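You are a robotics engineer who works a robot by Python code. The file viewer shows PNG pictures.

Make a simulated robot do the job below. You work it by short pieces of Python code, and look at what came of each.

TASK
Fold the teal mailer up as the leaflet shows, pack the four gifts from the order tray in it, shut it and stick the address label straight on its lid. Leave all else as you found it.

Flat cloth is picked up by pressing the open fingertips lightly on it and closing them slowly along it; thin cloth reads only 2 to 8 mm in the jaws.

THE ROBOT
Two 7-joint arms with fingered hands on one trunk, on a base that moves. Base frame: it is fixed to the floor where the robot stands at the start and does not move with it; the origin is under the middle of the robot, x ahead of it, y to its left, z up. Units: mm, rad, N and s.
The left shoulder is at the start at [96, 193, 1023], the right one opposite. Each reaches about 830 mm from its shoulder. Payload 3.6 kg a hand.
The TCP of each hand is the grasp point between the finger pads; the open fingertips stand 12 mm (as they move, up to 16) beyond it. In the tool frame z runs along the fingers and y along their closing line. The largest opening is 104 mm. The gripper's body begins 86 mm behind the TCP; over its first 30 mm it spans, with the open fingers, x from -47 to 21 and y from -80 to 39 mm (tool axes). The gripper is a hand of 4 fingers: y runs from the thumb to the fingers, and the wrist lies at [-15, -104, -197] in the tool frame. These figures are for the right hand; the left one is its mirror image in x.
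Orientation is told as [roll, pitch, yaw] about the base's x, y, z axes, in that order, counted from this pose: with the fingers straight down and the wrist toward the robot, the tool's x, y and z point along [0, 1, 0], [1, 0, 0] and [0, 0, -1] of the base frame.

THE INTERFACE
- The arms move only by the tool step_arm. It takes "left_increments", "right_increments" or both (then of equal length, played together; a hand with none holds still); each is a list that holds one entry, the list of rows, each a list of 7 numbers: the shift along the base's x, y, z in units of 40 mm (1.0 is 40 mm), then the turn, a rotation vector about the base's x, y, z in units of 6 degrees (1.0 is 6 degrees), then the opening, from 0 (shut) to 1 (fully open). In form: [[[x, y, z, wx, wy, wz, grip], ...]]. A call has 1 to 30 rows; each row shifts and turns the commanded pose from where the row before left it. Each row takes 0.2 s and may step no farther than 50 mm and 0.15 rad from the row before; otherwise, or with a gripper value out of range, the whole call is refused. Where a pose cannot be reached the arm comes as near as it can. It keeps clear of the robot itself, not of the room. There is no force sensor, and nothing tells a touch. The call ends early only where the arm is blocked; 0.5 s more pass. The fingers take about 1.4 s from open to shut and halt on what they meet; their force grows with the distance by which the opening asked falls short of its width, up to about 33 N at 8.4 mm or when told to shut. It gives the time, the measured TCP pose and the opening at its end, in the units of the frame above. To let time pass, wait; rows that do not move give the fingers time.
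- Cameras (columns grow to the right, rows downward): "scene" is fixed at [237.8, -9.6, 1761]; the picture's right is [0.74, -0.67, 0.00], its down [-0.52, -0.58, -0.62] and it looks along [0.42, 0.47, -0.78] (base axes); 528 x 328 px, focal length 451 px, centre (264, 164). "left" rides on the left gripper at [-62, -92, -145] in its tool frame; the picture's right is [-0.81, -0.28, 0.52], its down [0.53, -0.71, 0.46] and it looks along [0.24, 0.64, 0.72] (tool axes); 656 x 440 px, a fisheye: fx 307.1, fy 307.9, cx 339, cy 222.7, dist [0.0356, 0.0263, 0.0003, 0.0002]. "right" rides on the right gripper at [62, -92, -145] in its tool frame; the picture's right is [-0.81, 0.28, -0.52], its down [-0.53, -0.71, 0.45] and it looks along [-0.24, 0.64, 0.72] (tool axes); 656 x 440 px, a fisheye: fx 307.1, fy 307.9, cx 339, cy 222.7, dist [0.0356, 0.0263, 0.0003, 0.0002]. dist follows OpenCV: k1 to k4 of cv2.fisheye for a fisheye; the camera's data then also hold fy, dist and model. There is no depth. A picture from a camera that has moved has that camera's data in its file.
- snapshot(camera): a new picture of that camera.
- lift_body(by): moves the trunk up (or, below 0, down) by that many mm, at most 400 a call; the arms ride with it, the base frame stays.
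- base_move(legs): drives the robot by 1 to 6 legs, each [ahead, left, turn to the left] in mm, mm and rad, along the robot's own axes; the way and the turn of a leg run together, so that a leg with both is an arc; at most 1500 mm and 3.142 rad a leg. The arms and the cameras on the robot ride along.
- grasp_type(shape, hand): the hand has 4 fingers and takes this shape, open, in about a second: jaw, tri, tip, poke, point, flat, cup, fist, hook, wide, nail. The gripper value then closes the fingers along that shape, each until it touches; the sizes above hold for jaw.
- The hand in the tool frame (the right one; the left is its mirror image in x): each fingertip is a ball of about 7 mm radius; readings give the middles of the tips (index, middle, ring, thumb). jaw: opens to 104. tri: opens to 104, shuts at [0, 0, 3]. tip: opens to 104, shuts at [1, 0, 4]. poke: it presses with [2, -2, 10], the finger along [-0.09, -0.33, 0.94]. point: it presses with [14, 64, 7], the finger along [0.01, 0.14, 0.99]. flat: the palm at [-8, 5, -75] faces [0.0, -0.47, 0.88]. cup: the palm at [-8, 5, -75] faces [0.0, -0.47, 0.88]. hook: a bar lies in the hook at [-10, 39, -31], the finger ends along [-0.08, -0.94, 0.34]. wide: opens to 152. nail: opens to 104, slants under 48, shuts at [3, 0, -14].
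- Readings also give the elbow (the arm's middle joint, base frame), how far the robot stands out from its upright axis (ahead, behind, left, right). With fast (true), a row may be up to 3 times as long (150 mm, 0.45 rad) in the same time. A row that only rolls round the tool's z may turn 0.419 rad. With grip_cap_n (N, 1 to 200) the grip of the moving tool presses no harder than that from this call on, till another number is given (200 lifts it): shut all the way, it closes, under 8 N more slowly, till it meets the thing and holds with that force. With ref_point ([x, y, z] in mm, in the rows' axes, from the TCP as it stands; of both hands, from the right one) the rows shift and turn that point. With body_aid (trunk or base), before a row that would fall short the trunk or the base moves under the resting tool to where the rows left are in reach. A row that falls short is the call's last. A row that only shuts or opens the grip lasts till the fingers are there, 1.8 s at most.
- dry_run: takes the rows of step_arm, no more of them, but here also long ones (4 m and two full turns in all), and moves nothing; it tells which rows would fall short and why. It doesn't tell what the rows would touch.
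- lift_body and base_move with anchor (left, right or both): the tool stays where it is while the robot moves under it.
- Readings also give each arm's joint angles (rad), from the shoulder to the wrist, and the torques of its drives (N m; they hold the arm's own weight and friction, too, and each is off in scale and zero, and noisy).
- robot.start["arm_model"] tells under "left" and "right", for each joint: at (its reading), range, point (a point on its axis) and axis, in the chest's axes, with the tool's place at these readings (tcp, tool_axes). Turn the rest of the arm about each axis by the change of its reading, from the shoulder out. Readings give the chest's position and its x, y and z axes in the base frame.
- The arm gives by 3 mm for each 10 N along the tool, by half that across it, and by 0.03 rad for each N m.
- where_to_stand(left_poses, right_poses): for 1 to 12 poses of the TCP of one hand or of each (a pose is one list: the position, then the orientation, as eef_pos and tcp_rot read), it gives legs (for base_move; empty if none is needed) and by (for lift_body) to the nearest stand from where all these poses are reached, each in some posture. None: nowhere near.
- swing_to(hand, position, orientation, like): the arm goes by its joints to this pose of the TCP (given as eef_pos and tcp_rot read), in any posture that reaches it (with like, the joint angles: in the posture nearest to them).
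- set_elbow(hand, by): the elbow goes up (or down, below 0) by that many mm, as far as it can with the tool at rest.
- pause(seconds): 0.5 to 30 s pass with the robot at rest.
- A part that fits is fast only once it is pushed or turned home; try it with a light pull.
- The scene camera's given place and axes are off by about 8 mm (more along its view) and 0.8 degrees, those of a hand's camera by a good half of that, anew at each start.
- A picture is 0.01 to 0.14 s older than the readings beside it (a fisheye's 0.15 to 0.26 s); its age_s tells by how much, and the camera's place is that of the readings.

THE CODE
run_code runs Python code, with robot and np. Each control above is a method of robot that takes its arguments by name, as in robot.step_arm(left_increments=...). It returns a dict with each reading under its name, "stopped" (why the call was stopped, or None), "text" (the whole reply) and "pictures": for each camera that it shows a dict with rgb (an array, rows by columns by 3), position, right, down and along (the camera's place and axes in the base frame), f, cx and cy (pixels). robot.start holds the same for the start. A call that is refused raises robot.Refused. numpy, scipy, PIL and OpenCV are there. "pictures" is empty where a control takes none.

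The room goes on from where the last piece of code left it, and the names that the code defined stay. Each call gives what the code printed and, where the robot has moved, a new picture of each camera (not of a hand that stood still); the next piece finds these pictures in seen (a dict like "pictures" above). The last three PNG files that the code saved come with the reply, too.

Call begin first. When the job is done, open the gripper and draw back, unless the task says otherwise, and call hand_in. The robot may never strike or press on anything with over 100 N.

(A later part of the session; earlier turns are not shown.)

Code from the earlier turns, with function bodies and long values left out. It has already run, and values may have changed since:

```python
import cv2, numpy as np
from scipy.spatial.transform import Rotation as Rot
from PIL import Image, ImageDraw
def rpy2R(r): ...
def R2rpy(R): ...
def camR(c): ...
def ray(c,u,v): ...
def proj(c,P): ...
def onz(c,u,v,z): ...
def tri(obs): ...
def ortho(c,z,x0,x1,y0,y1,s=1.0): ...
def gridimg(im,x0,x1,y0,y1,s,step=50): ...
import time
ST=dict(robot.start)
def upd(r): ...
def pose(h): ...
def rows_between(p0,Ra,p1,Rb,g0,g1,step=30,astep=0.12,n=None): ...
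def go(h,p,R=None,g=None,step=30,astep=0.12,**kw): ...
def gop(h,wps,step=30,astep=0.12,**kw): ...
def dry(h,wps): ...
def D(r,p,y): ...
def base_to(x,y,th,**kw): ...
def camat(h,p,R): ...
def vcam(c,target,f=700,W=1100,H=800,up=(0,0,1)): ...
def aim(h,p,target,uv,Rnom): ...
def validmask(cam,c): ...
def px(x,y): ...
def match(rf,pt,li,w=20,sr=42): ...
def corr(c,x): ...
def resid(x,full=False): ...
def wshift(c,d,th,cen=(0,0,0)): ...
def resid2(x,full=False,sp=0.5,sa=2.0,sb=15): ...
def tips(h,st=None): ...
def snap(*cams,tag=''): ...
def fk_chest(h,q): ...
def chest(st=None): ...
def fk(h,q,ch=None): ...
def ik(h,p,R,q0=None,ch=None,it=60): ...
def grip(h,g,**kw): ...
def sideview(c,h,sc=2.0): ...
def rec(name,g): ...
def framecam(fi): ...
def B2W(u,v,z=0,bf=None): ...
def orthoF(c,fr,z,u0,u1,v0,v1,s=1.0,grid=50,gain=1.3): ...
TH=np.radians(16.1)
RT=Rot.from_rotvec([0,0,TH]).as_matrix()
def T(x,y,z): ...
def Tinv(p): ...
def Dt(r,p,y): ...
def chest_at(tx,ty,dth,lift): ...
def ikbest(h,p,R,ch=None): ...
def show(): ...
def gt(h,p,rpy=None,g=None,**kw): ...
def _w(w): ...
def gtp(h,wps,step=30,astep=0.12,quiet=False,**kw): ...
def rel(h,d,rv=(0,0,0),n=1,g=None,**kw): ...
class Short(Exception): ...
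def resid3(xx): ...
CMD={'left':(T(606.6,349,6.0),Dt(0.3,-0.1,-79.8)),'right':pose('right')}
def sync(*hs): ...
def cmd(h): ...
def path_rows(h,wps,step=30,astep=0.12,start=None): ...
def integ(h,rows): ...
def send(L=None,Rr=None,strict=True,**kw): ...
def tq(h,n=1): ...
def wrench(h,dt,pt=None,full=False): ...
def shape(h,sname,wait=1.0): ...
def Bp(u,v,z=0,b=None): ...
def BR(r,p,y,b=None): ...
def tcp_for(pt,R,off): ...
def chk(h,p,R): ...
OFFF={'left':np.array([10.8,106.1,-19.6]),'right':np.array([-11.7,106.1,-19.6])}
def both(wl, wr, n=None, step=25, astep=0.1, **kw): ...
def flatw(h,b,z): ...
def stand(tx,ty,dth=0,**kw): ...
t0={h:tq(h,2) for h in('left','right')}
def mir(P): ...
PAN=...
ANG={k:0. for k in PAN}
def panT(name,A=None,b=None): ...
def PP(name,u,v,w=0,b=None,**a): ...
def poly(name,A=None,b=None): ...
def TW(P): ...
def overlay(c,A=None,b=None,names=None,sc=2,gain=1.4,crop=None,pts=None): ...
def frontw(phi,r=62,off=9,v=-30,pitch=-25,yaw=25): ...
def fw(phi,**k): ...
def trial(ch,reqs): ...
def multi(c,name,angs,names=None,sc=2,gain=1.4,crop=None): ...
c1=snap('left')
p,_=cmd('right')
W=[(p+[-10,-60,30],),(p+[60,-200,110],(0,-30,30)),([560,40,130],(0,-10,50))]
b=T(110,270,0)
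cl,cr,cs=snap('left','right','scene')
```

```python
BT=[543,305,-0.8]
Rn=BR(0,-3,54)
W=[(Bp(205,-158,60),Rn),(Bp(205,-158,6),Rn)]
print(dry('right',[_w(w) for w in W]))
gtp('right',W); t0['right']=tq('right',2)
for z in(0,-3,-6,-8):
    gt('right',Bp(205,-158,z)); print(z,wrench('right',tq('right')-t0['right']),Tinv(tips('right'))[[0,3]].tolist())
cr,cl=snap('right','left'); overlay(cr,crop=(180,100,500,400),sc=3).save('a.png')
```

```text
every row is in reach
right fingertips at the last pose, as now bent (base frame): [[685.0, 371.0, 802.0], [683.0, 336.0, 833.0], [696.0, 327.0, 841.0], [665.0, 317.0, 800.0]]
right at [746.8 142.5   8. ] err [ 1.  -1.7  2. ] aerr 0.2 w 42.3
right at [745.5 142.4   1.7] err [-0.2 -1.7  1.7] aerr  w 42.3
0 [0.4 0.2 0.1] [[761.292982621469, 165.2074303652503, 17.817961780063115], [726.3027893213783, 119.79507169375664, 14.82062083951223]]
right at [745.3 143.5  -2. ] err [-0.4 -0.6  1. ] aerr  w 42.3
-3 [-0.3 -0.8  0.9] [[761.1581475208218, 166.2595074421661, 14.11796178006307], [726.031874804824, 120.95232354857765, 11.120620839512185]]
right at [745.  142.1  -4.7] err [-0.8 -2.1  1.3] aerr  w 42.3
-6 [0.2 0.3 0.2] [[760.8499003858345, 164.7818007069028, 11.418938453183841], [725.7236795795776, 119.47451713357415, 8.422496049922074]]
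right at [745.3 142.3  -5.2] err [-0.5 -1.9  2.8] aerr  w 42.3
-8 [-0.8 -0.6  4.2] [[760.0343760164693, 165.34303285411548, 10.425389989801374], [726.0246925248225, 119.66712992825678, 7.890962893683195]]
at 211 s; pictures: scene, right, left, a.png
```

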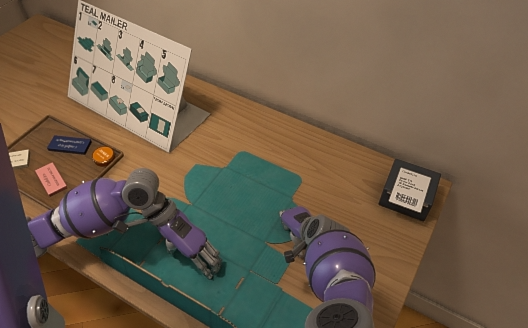

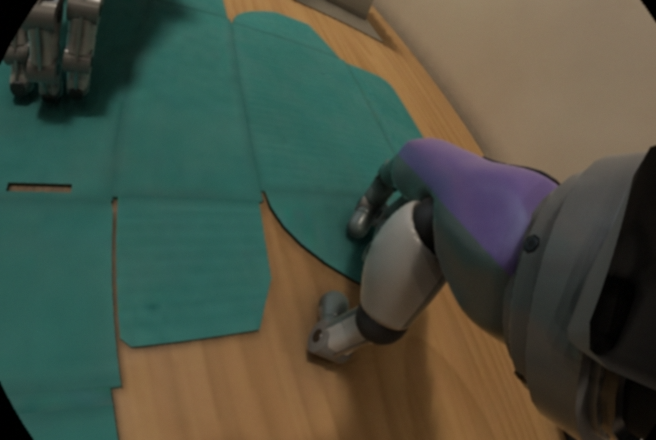

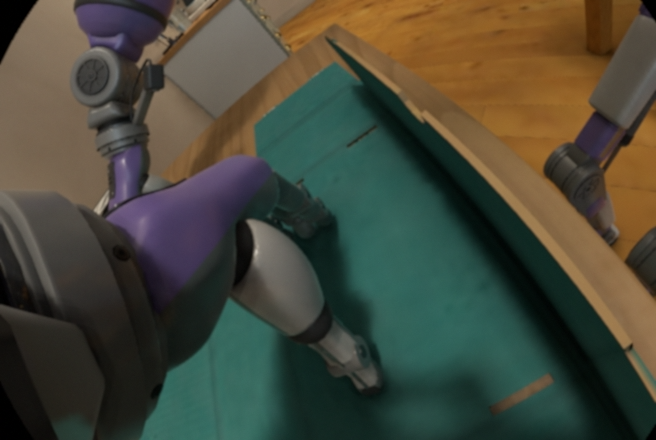

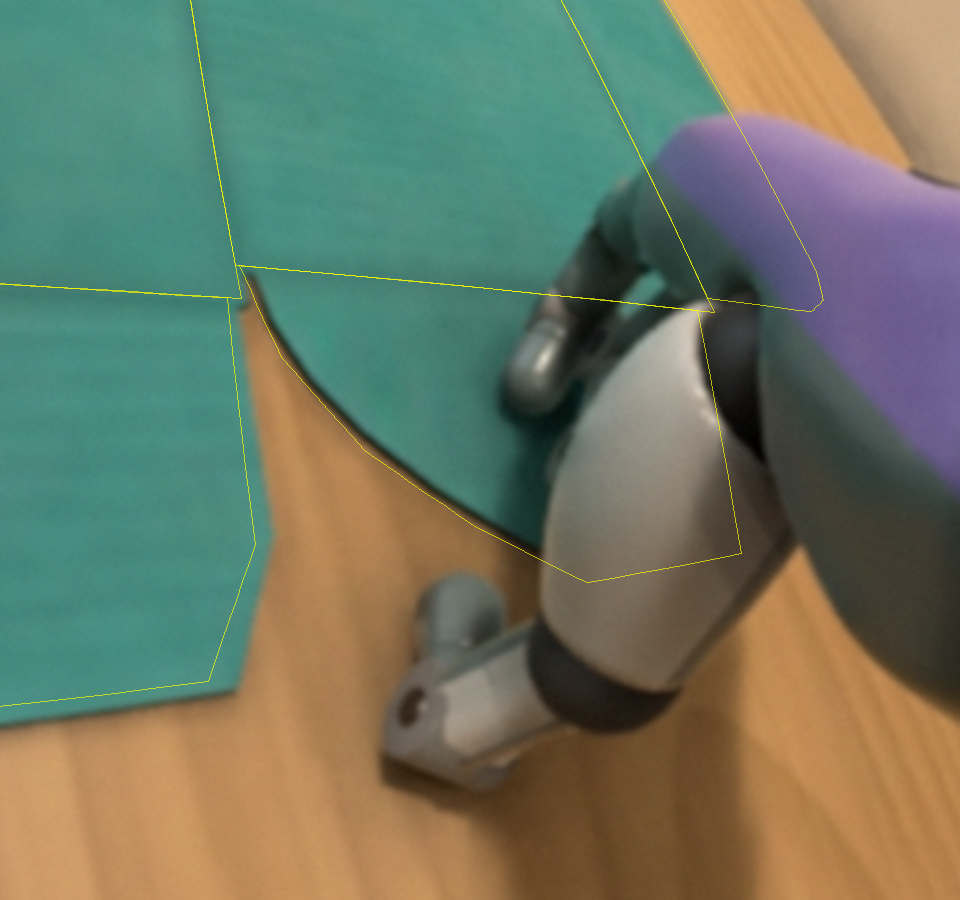

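```python
def turn_about(h,pt,rv,d=(0,0,0),n=2,**kw):
    p,R=CMD[h]; p=Tinv(p); R=RT.T@R; W=[]
    for k in range(1,n+1):
        Q=Rot.from_rotvec(np.radians(np.array(rv,float))*k/n).as_matrix()
        W.append((pt+Q@(p-pt)+np.array(d)*k/n,Q@R))
    return gtp(h,W,**kw)
dirn=Rn[:,1].copy(); dirn[2]=0; dirn/=np.linalg.norm(dirn)
turn_about('right',Tinv(tips('right'))[3],Rn[:,0]*-4)
ims=[]
for i in range(6):
    rel('right',dirn*4)
    print(i,wrench('right',tq('right')-t0['right']),Tinv(tips('right'))[3],Tinv(tips('right'))[0],np.array(ST['right_fingertips'][3]))
    ims.append(cv2.resize(snap('right')['rgb'][180:380,240:440],None,fx=2,fy=2,interpolation=cv2.INTER_CUBIC))
Image.fromarray(np.vstack([np.hstack(ims[:3]),np.hstack(ims[3:])])).save('m.png')
```

```text
right at [746.2 144.5  -2.6] err [-0.1 -0.5  3.2] aerr 0.2 w 41.9
0 [-0.3 -1.5  2.5] [729.1 124.2   7.4] [763.3 168.9  12.5] [  1.5 -28.7 -14.6]
1 [ 0.2 -1.2  1.9] [730.7 127.9   5.4] [764.8 172.6  10.7] [  1.5 -28.7 -14.6]
2 [-0.3 -1.6  3.5] [733.7 132.4   8.3] [769.  176.7  12.6] [  2.7 -28.9 -15.4]
3 [-0.8 -1.4  3.7] [733.8 135.1   7.9] [768.4 180.   12.5] [  1.7 -29.  -15.1]
4 [-0.9 -1.6  3.4] [737.6 136.2  10.4] [772.2 181.1  14.9] [  1.7 -29.  -15.1]
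5 [-0.2 -1.4  2.4] [740.2 139.2   7.6] [774.9 184.2  13.2] [  1.7 -29.3 -14.2]
at 216 s; pictures: scene, right, m.png
```

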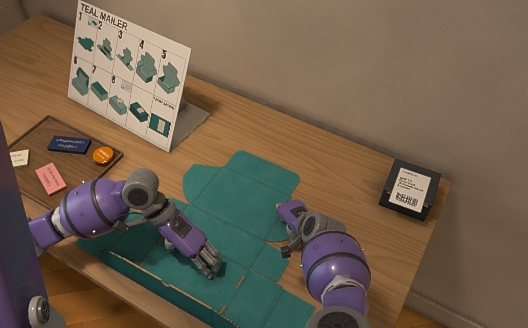

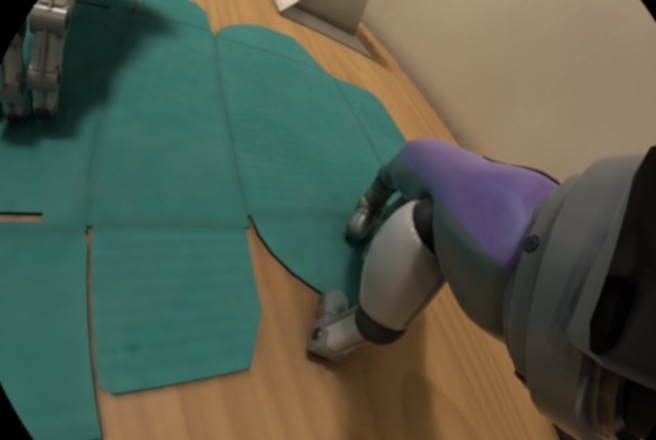

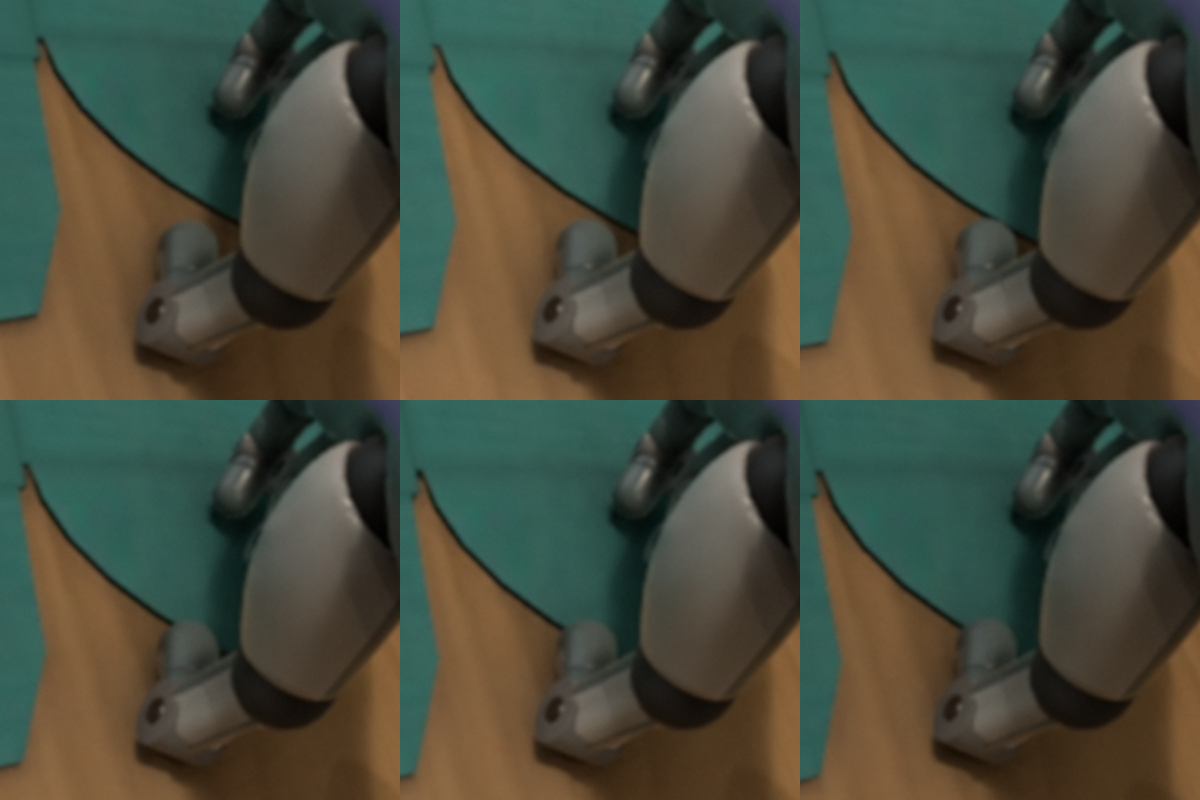

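```python
ims=[]
for i in range(3):
    rel('right',dirn*0.5+[0,0,4])
    print(i,wrench('right',tq('right')-t0['right']),Tinv(tips('right'))[3])
    ims.append(cv2.resize(snap('right')['rgb'][180:380,240:440],None,fx=2,fy=2,interpolation=cv2.INTER_CUBIC))
Image.fromarray(np.hstack(ims)).save('m.png')
cl=snap('left'); overlay(cl).save('a.png')
```

```text
0 [ 0.7 -0.4 -1.4] [741.7 141.2   9.2]
1 [ 1.1 -0.4 -0.9] [742.8 140.4  15.5]
2 [ 0.5 -0.3 -0.2] [741.7 140.6  18.9]
at 221 s; pictures: scene, right, m.png, a.png
```

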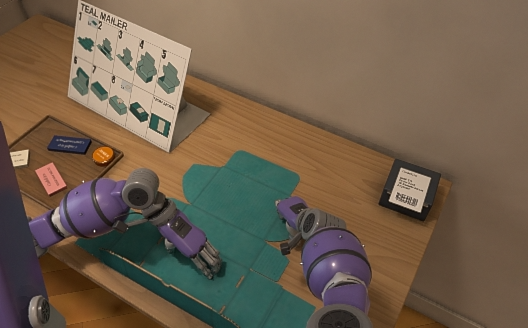

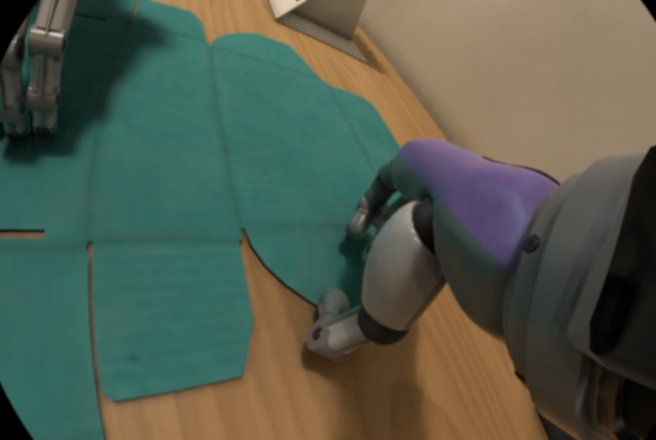

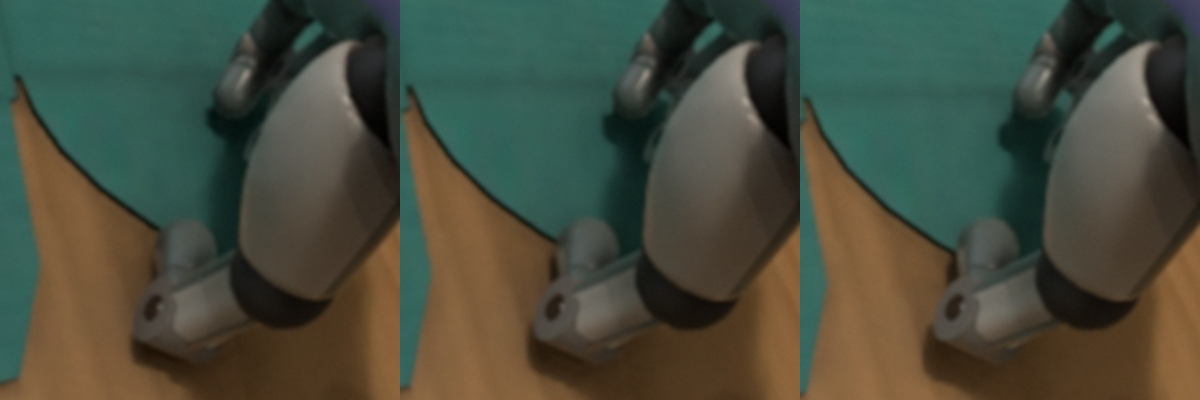

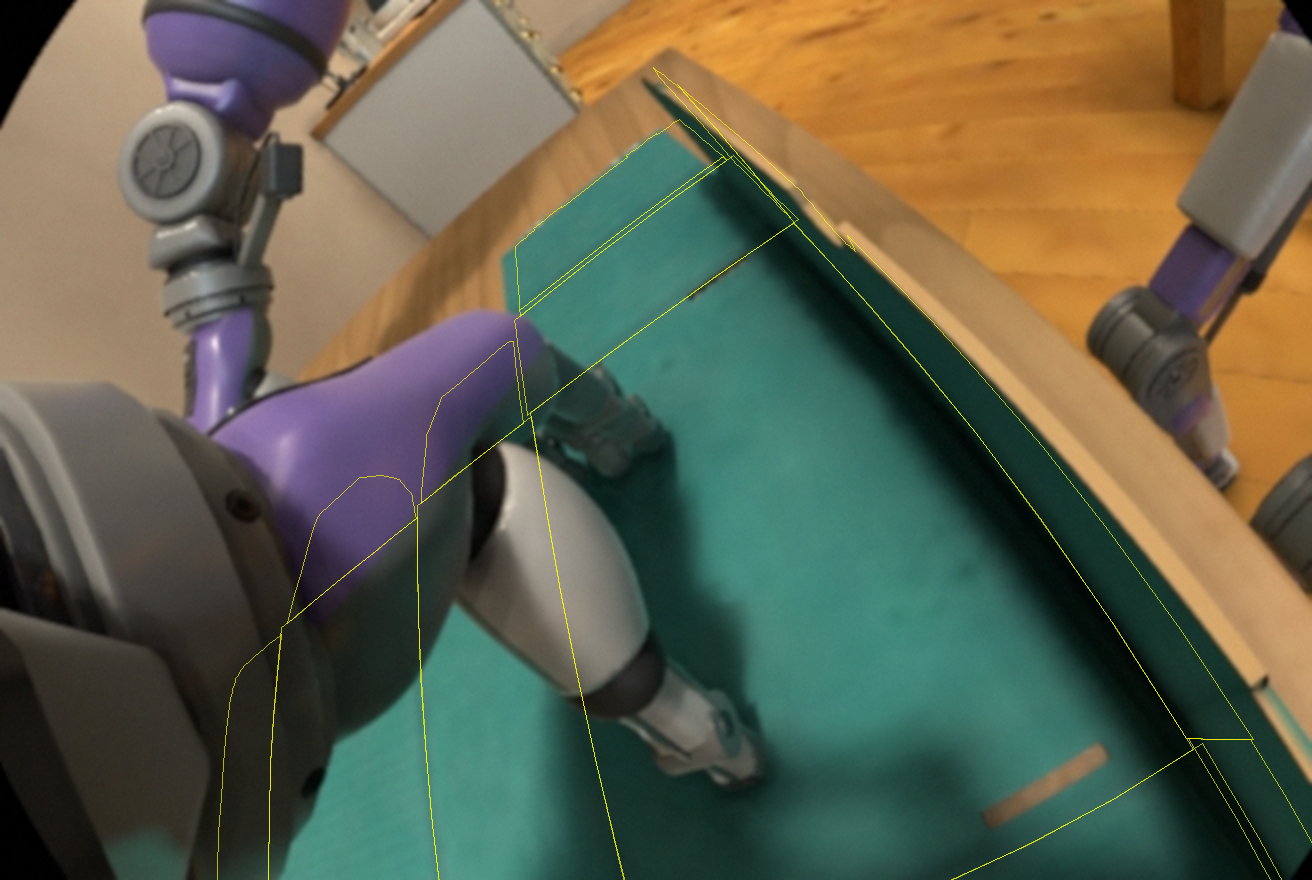

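```python
p,_=cmd('right'); gtp('right',[(p+[0,-10,40],),([680,-20,140],(0,-15,60))])
p,_=cmd('left'); gtp('left',[(p+[0,0,60],),(p+[20,30,150],)])
shape('right','flat',0)
b=T(70,210,0); base_to(b[0],b[1],TH+np.radians(18),anchor='both'); 
upd(robot.lift_body(by=-85,anchor='both')); sync('left','right'); show()
cl,cr,cs=snap('left','right','scene'); overlay(cs,sc=3).save('b.png'); overlay(cr).save('a.png')
```

```text
right at [679.9 -20.8 139.6] err [-0.1 -0.8 -0.4] aerr 0.2 w 42.1
left at [585.4 342.6 162.6] err [ 1.2 -2.   8.6] aerr  w 104.0
base [10.2, 220.7, 0.597] [634.0, 275.0, 303.0, 611.0]
left [585.3 341.7 165.1] [  0.6  -1.1 -90.8] w 104.0 jaw q [1.94, 0.15, -0.69, 1.31, 1.57, -1.83, -0.8] el [384. 545. 191.]
right [681.2 -21.6 141.4] [ -0.2 -15.   60.1] w 0.1 flat q [-0.5, 1.55, 1.3, 1.63, -0.95, 1.05, 2.33] el [ 342. -231.  256.]
base [ 70.9 209.2] 18.1 chest [145.1 233.9 264.4] trunk [-259.0, 277.0] t 235.2
at 235 s; pictures: scene, right, left, b.png, a.png
```

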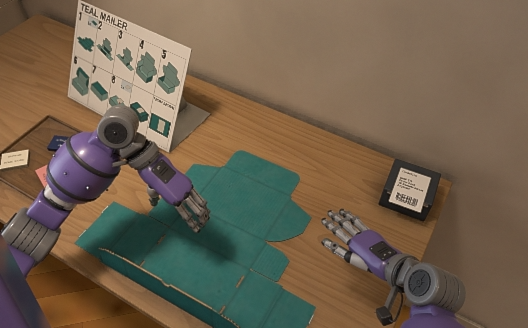

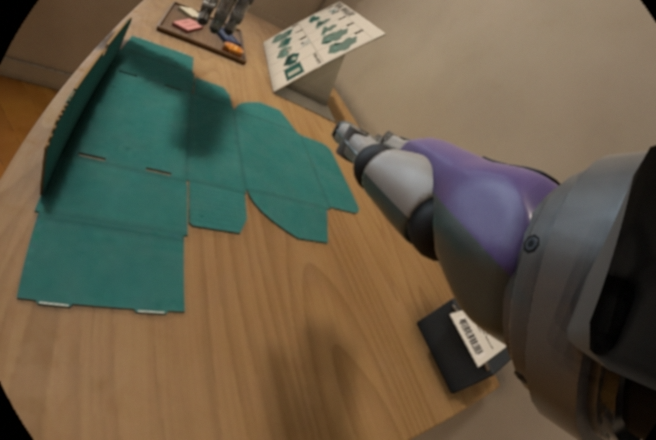

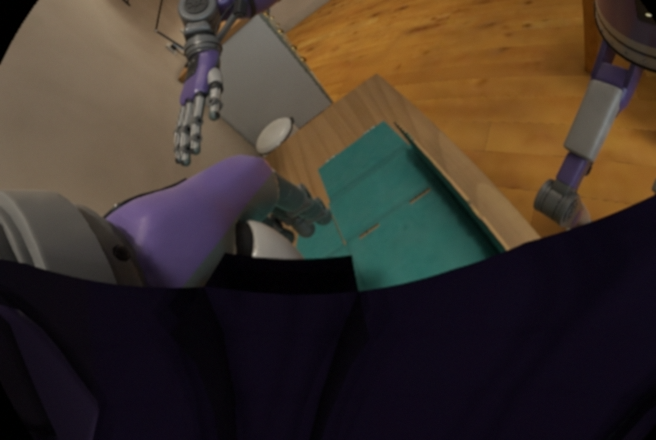

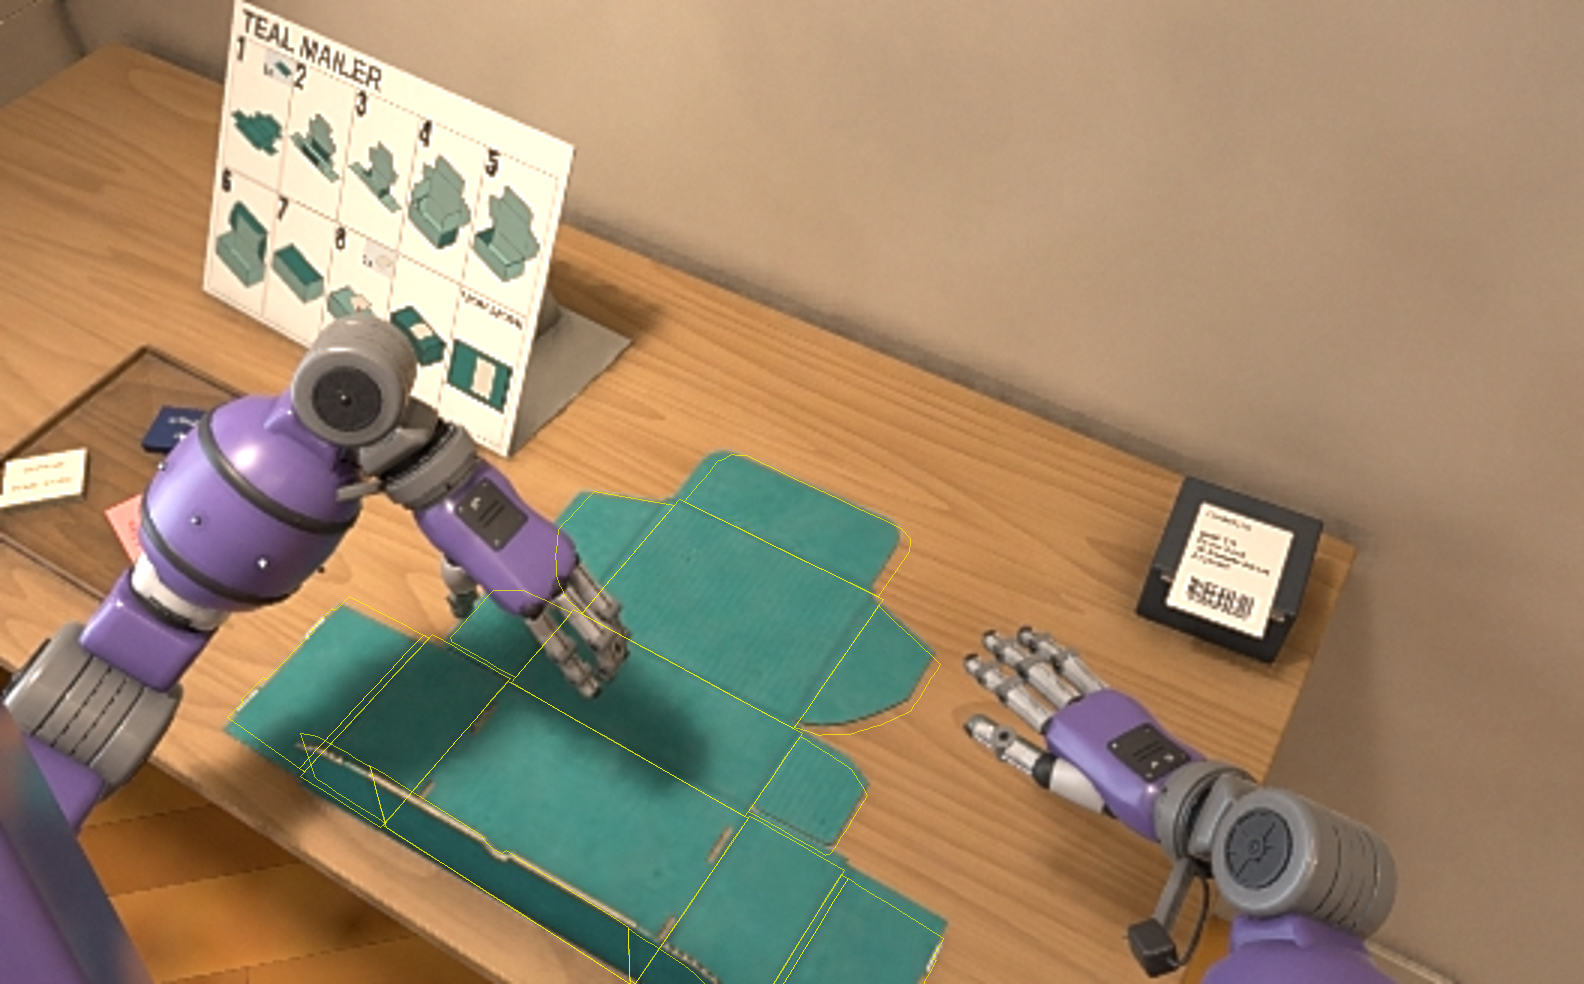

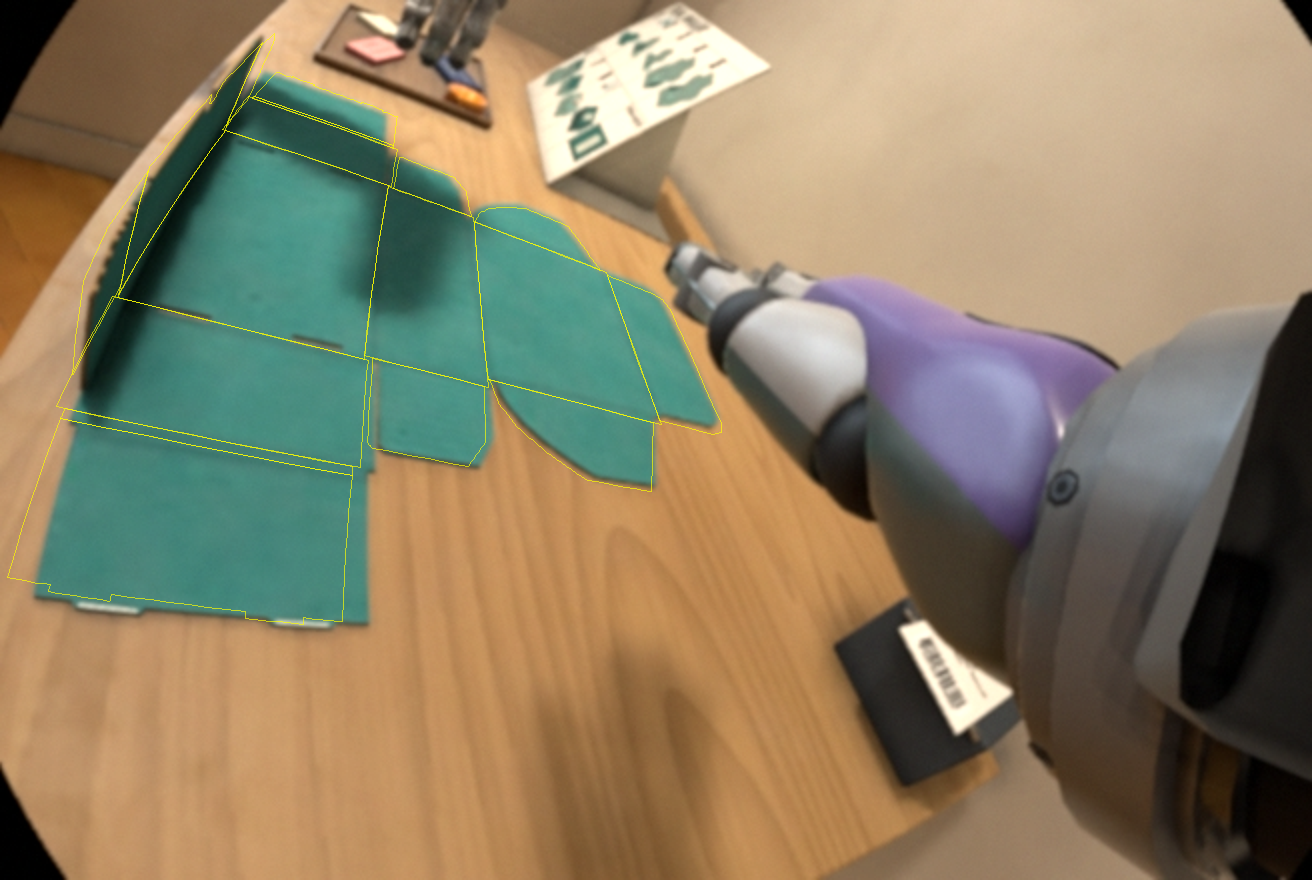

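```python
from scipy.optimize import minimize
def classify(c):
    im=cv2.GaussianBlur(c['rgb'].astype(np.float32),(0,0),0.6); r,g,b=im[...,0],im[...,1],im[...,2]
    t=(g-r)/(g+r+12)
    teal=(t>0.13)&(g>b*0.9); wood=(t<-0.10)&(g>b*1.15)
    k=np.ones((5,5),np.uint8)
    w=(teal|wood|((cv2.dilate(teal.astype(np.uint8),k)>0)&(cv2.dilate(wood.astype(np.uint8),k)>0))).astype(np.float32)
    return np.clip((t+0.13)/0.30,0,1),w
def render(c,A,b,names=None):
    H,Wd=c['rgb'].shape[:2]; m=np.zeros((H*2,Wd*2),np.uint8)
    for n in (names or PAN):
        P=poly(n,A,b); P=np.vstack([P,P[:1]]); Q=(P[:-1,None]+(P[1:]-P[:-1])[:,None]*np.linspace(0,1,5,endpoint=False)[None,:,None]).reshape(-1,3)
        uv=np.clip((proj(c,TW(Q))+0.5)*2-0.5,-3000,3000); cv2.fillPoly(m,[np.round(uv*16).astype(np.int32)],255,cv2.LINE_8,4)
    return cv2.GaussianBlur(cv2.resize(m,(Wd,H),interpolation=cv2.INTER_AREA).astype(np.float32)/255,(0,0),0.8)
def fit(cams,angs=(),pose_=True,apply=True,init=6):
    cl_=[classify(c) for c in cams]
    def un(z):
        b=list(BT);A=dict(ANG);k=0
        if pose_: b=[BT[0]+z[0],BT[1]+z[1],BT[2]+z[2]*0.3];k=3
        for i,n in enumerate(angs): A[n]=ANG[n]+z[k+i]
        return A,b
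    def cost(z):
        A,b=un(z); return sum(float((w*(render(c,A,b)-t)**2).sum()) for c,(t,w) in zip(cams,cl_))
    n=3*pose_+len(angs); z=np.zeros(n); f=cost(z); f0=f; st=init
    while st>0.3:
        imp=False
        for i in range(n):
            for sg in(1,-1):
                while True:
                    z2=z.copy(); z2[i]+=sg*st; f2=cost(z2)
                    if f2<f-0.5: z,f,imp=z2,f2,True
                    else: break
        if not imp: st/=2
    A,b=un(z); print('fit',np.round(b,1),{k:round(A[k],1) for k in angs},'cost',round(f0),'->',round(f))
    if apply: BT[:]=b; ANG.update(A)
    return A,b
t_=time.time(); fit([cs],['front'],apply=False); fit([cr],['front'],apply=False); fit([cs,cr],['front']); print(time.time()-t_)
overlay(cr).save('a.png')
```

```text
fit [543.8 303.5   1.4] {'front': np.float64(97.0)} cost 1274 -> 507
fit [543.  301.2   1.4] {'front': np.float64(97.8)} cost 2724 -> 236
fit [543.  301.2   1.6] {'front': np.float64(97.8)} cost 3998 -> 832
6.656747579574585
at 235 s; pictures: a.png
```

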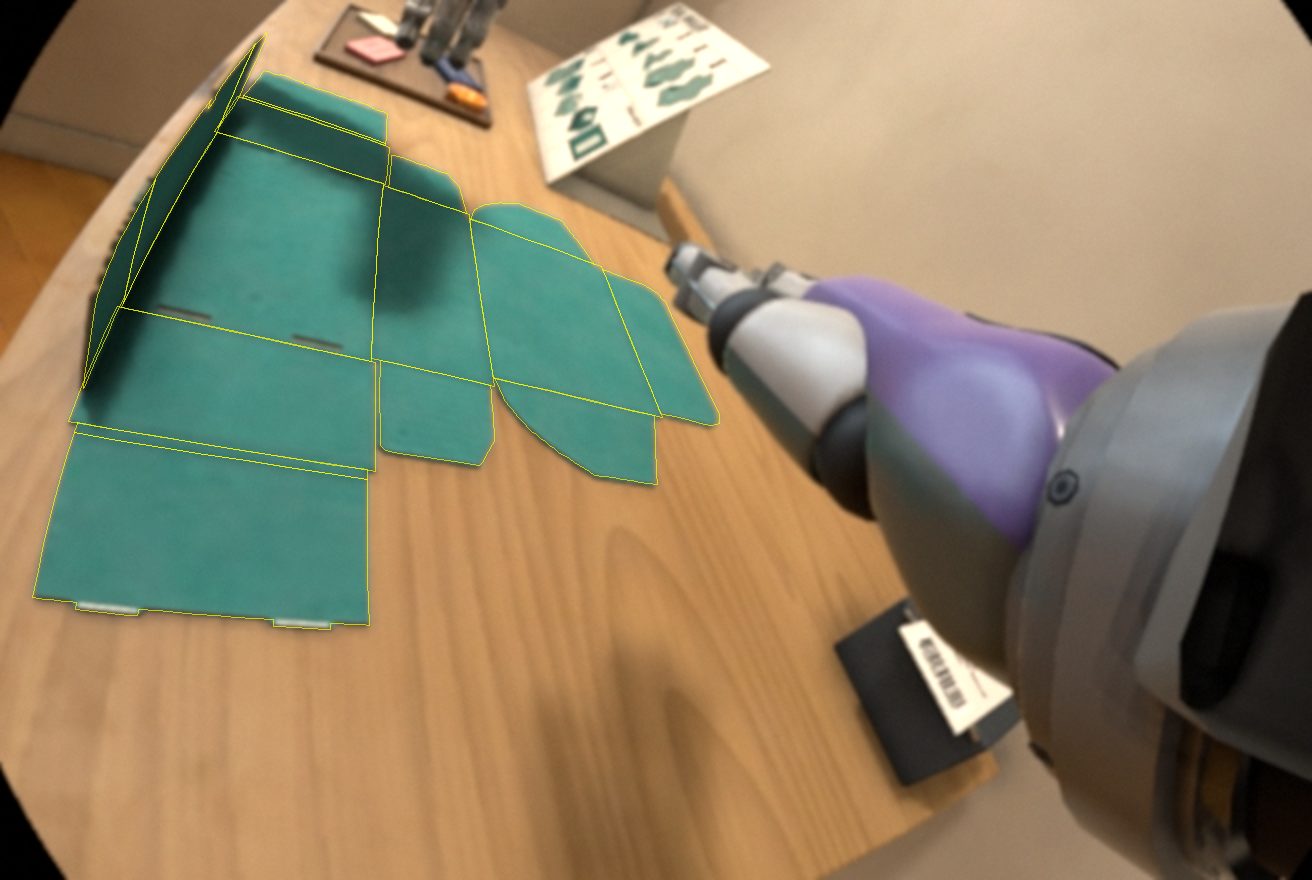

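```python
Rp=BR(0,7,0); pp=PP('front',-75.5-60,-25,0)
WL=[([560,330,160],BR(0,0,-40),0.6),(pp+[8,0,70],Rp,0.5),(pp,Rp,0.5)]
print(dry('left',[_w(w) for w in WL]+[_w((pp+[10,0,80],BR(0,15,0)))]))
def rflat(pt,r,p,y): 
    R=BR(r,p,y); return (tcp_for(pt,R,OFFF['right']),R)
WR=[rflat(Bp(165,-230,70),0,-17,88),rflat(Bp(165,-220,14),0,-17,88)]
print(dry('right',[_w(w) for w in WR+[rflat(Bp(165,-95,12),0,-17,88)]]))
```

```text
every row is in reach
left fingertips at the last pose, as now bent (base frame): [[447.0, 411.0, 901.0], [441.0, 427.0, 900.0], [437.0, 444.0, 904.0], [335.0, 382.0, 933.0]]
every row is in reach
right fingertips at the last pose, as now bent (base frame): [[605.0, 383.0, 793.0], [624.0, 399.0, 791.0], [648.0, 396.0, 792.0], [590.0, 332.0, 802.0]]
at 235 s; pictures: scene
```

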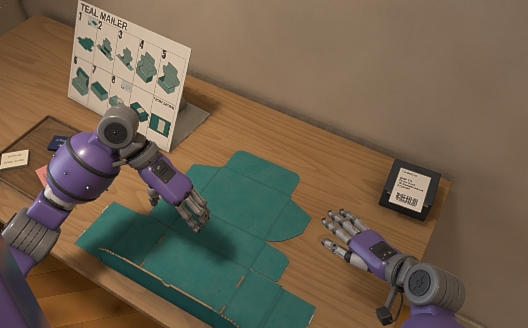

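```python
gtp('left',WL); gtp('right',WR)
show(); print(Tinv(tips('left')),Tinv(tips('right')))
cl,cr,cs=snap('left','right','scene'); overlay(cl).save('a.png')
```

```text
left at [475.  275.6  59.1] err [-1.3  1.2 -1.4] aerr 0.1 w 52.1
right at [703.5  -8.9 -39. ] err [ 2.   0.9 -3.2] aerr 0.3 w 0.1
left [474.8 275.2  59.4] [0.1 7.  1.5] w 52.1 jaw q [2.13, 0.28, -1.44, 2.2, 1.04, -1.71, 1.55] el [375. 574. 231.]
right [703.5  -8.9 -39. ] [  0.3 -16.9  89.6] w 0.1 flat q [-0.94, 2.0, 1.01, 0.96, -0.22, 1.26, 1.24] el [ 452. -156.  235.]
base [ 71.  209.2] 18.1 chest [145.7 233.6 261.7] trunk [-259.0, 277.0] t 240.8
[[507.4 270.3  51.5]
 [506.9 287.4  51. ]
 [507.1 303.6  55.3]
 [440.4 274.6  60.3]] [[692.1  76.   12.3]
 [715.4  86.7  10.5]
 [736.5  76.7  11.6]
 [663.2  30.7  22.2]]
at 241 s; pictures: scene, right, left, a.png
```

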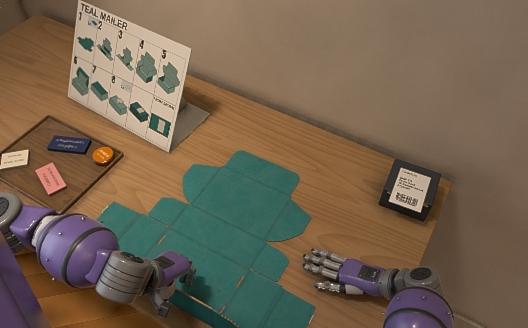

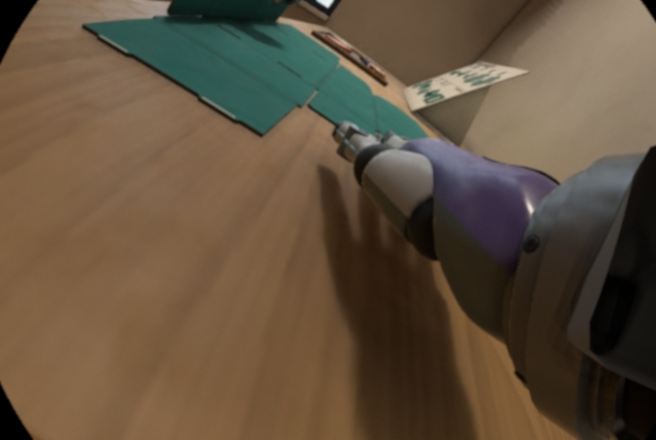

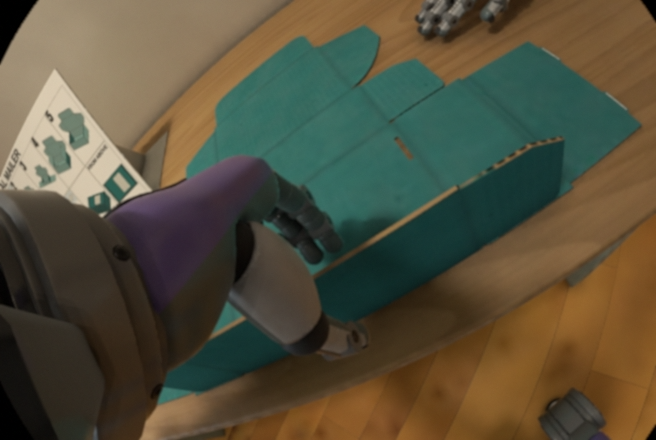

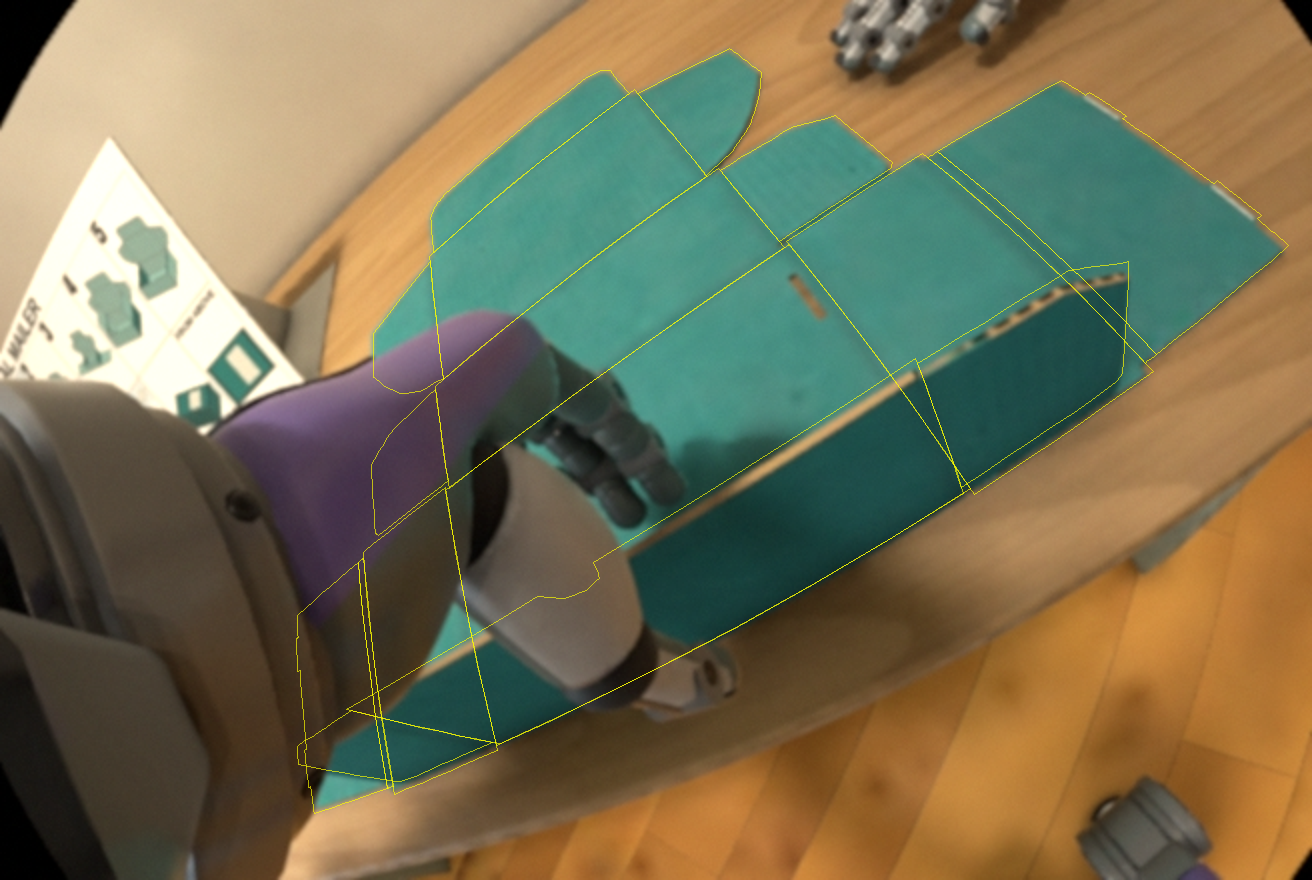

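```python
grip('left',0.0,grip_cap_n=12); print(ST['left_width'],ST['left_fingertips'])
turn_about('left',Bp(387,0,0),BR(0,0,0)[:,0]*9,n=6)
upd(robot.pause(seconds=0.5)); print(ST['left_width'],ST['left_fingertips'])
```

```text
0.0 [[-6.5, 4.5, 4.8], [10.8, 5.1, 4.2], [28.1, 3.7, 1.3], [-0.2, -9.6, 3.0]]
left at [491.6 276.5 129.5] err [ 0.2  1.7 -1.3] aerr 0.2 w 0.0
0.0 [[-4.9, 4.2, 4.0], [9.9, 3.7, 3.9], [28.1, 2.5, 0.5], [-0.1, -8.8, 2.2]]
at 245 s; pictures: scene, left
```

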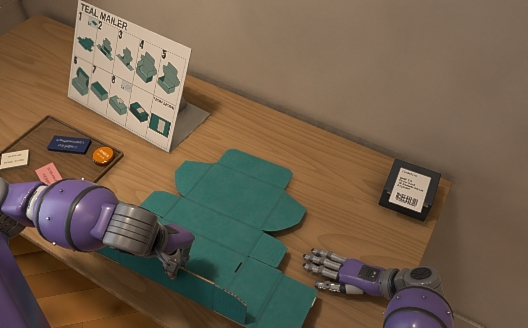

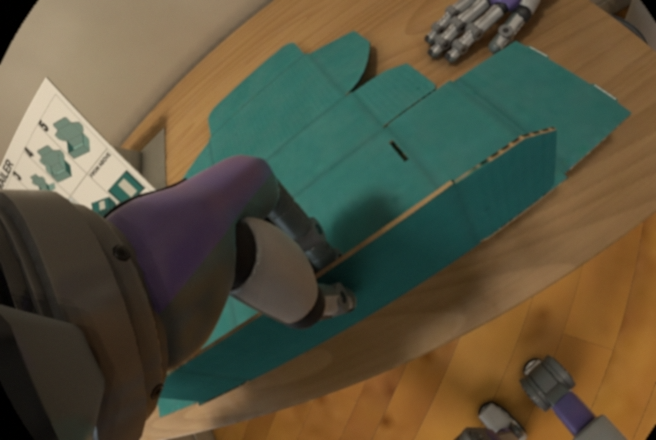

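```python
cl,cr,cs=snap('left','right','scene')
overlay(cr,names=[],sc=2).save('a.png')
# triangulate ear corners and wing tip from left and right pictures later
overlay(cl,names=[],sc=2).save('b.png')
```

```text
at 245 s; pictures: a.png, b.png
```

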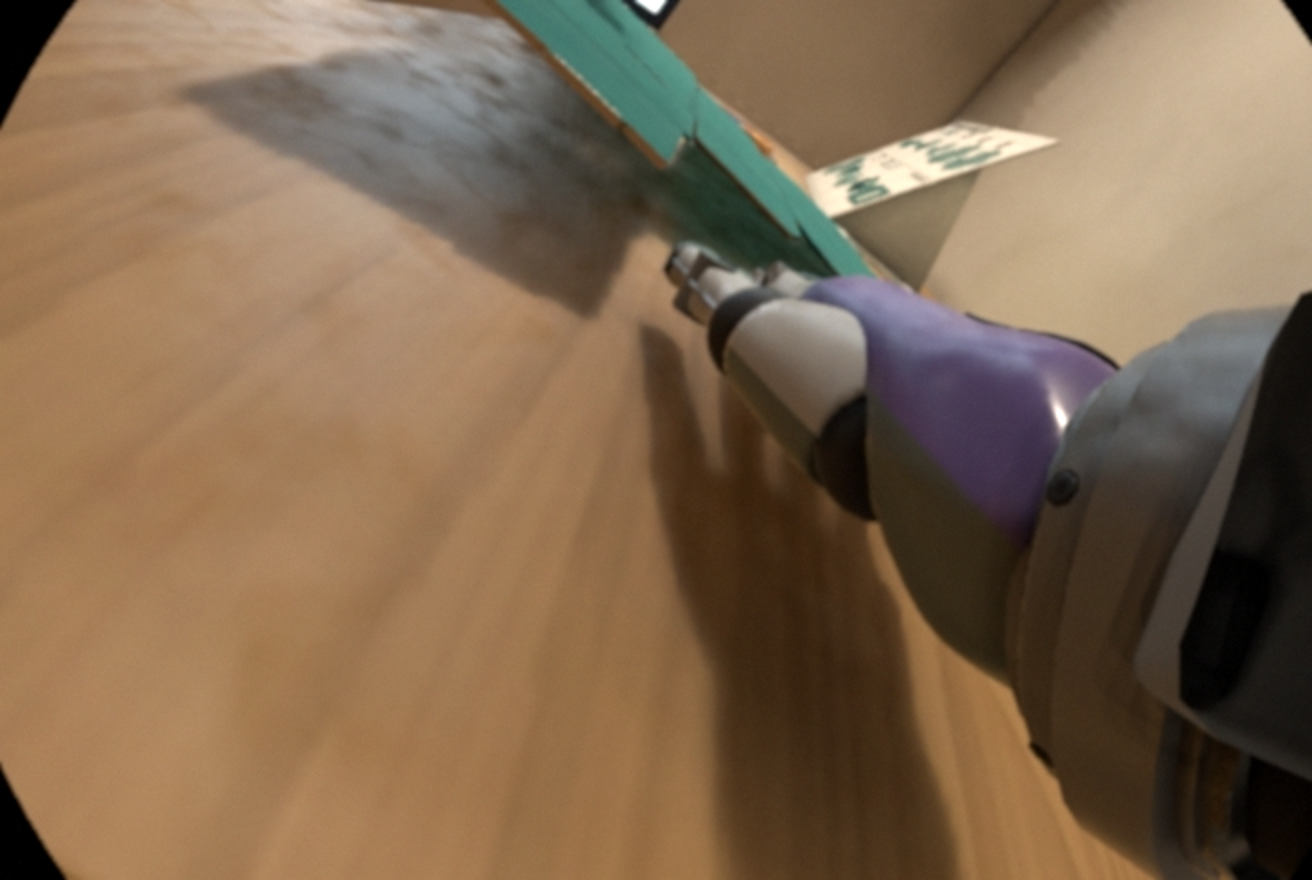

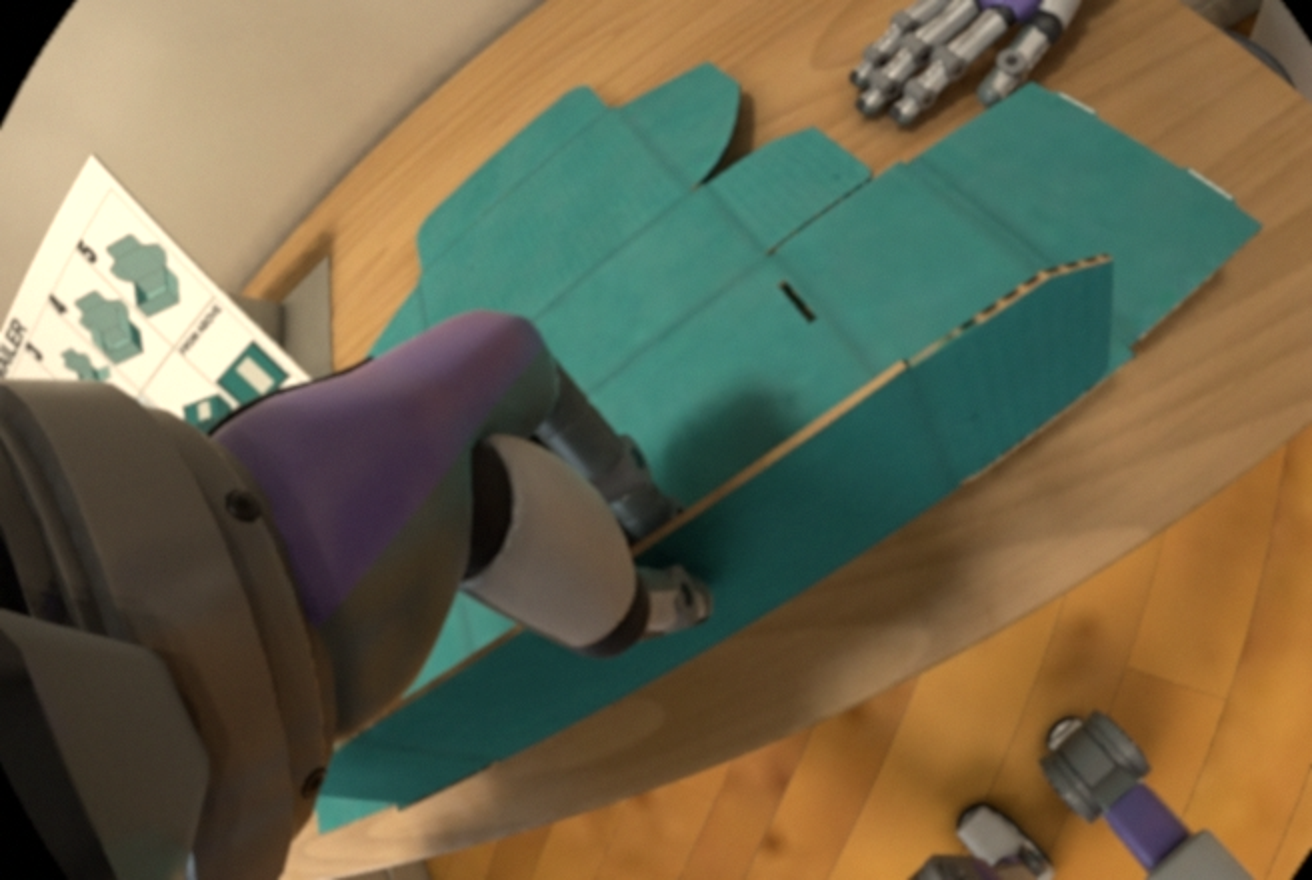

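```python
gtp('right',[rflat(Bp(172,-75,15),0,-18,88),rflat(Bp(172,-70,30),0,-25,88)],step=15)
gtp('left',[(pp+[-2,0,20],BR(0,5,0)),(pp+[-7,0,2],BR(0,0,0))],step=10)
grip('left',0.55); 
p,_=cmd('left'); gt('left',p+[0,0,65])
cl,cr,cs=snap('left','right','scene'); overlay(cl).save('b.png')
```

```text
right at [703.4 147.7 -34.9] err [-1.1 -0.4 -2.3] aerr 0.3 w 0.1
left at [469.3 275.1  61.1] err [ 0.   0.7 -1.4] aerr 0.3 w 0.0
left at [468.8 274.8 128.9] err [-0.5  0.4  1.4] aerr  w 55.2
at 253 s; pictures: scene, right, left, b.png
```

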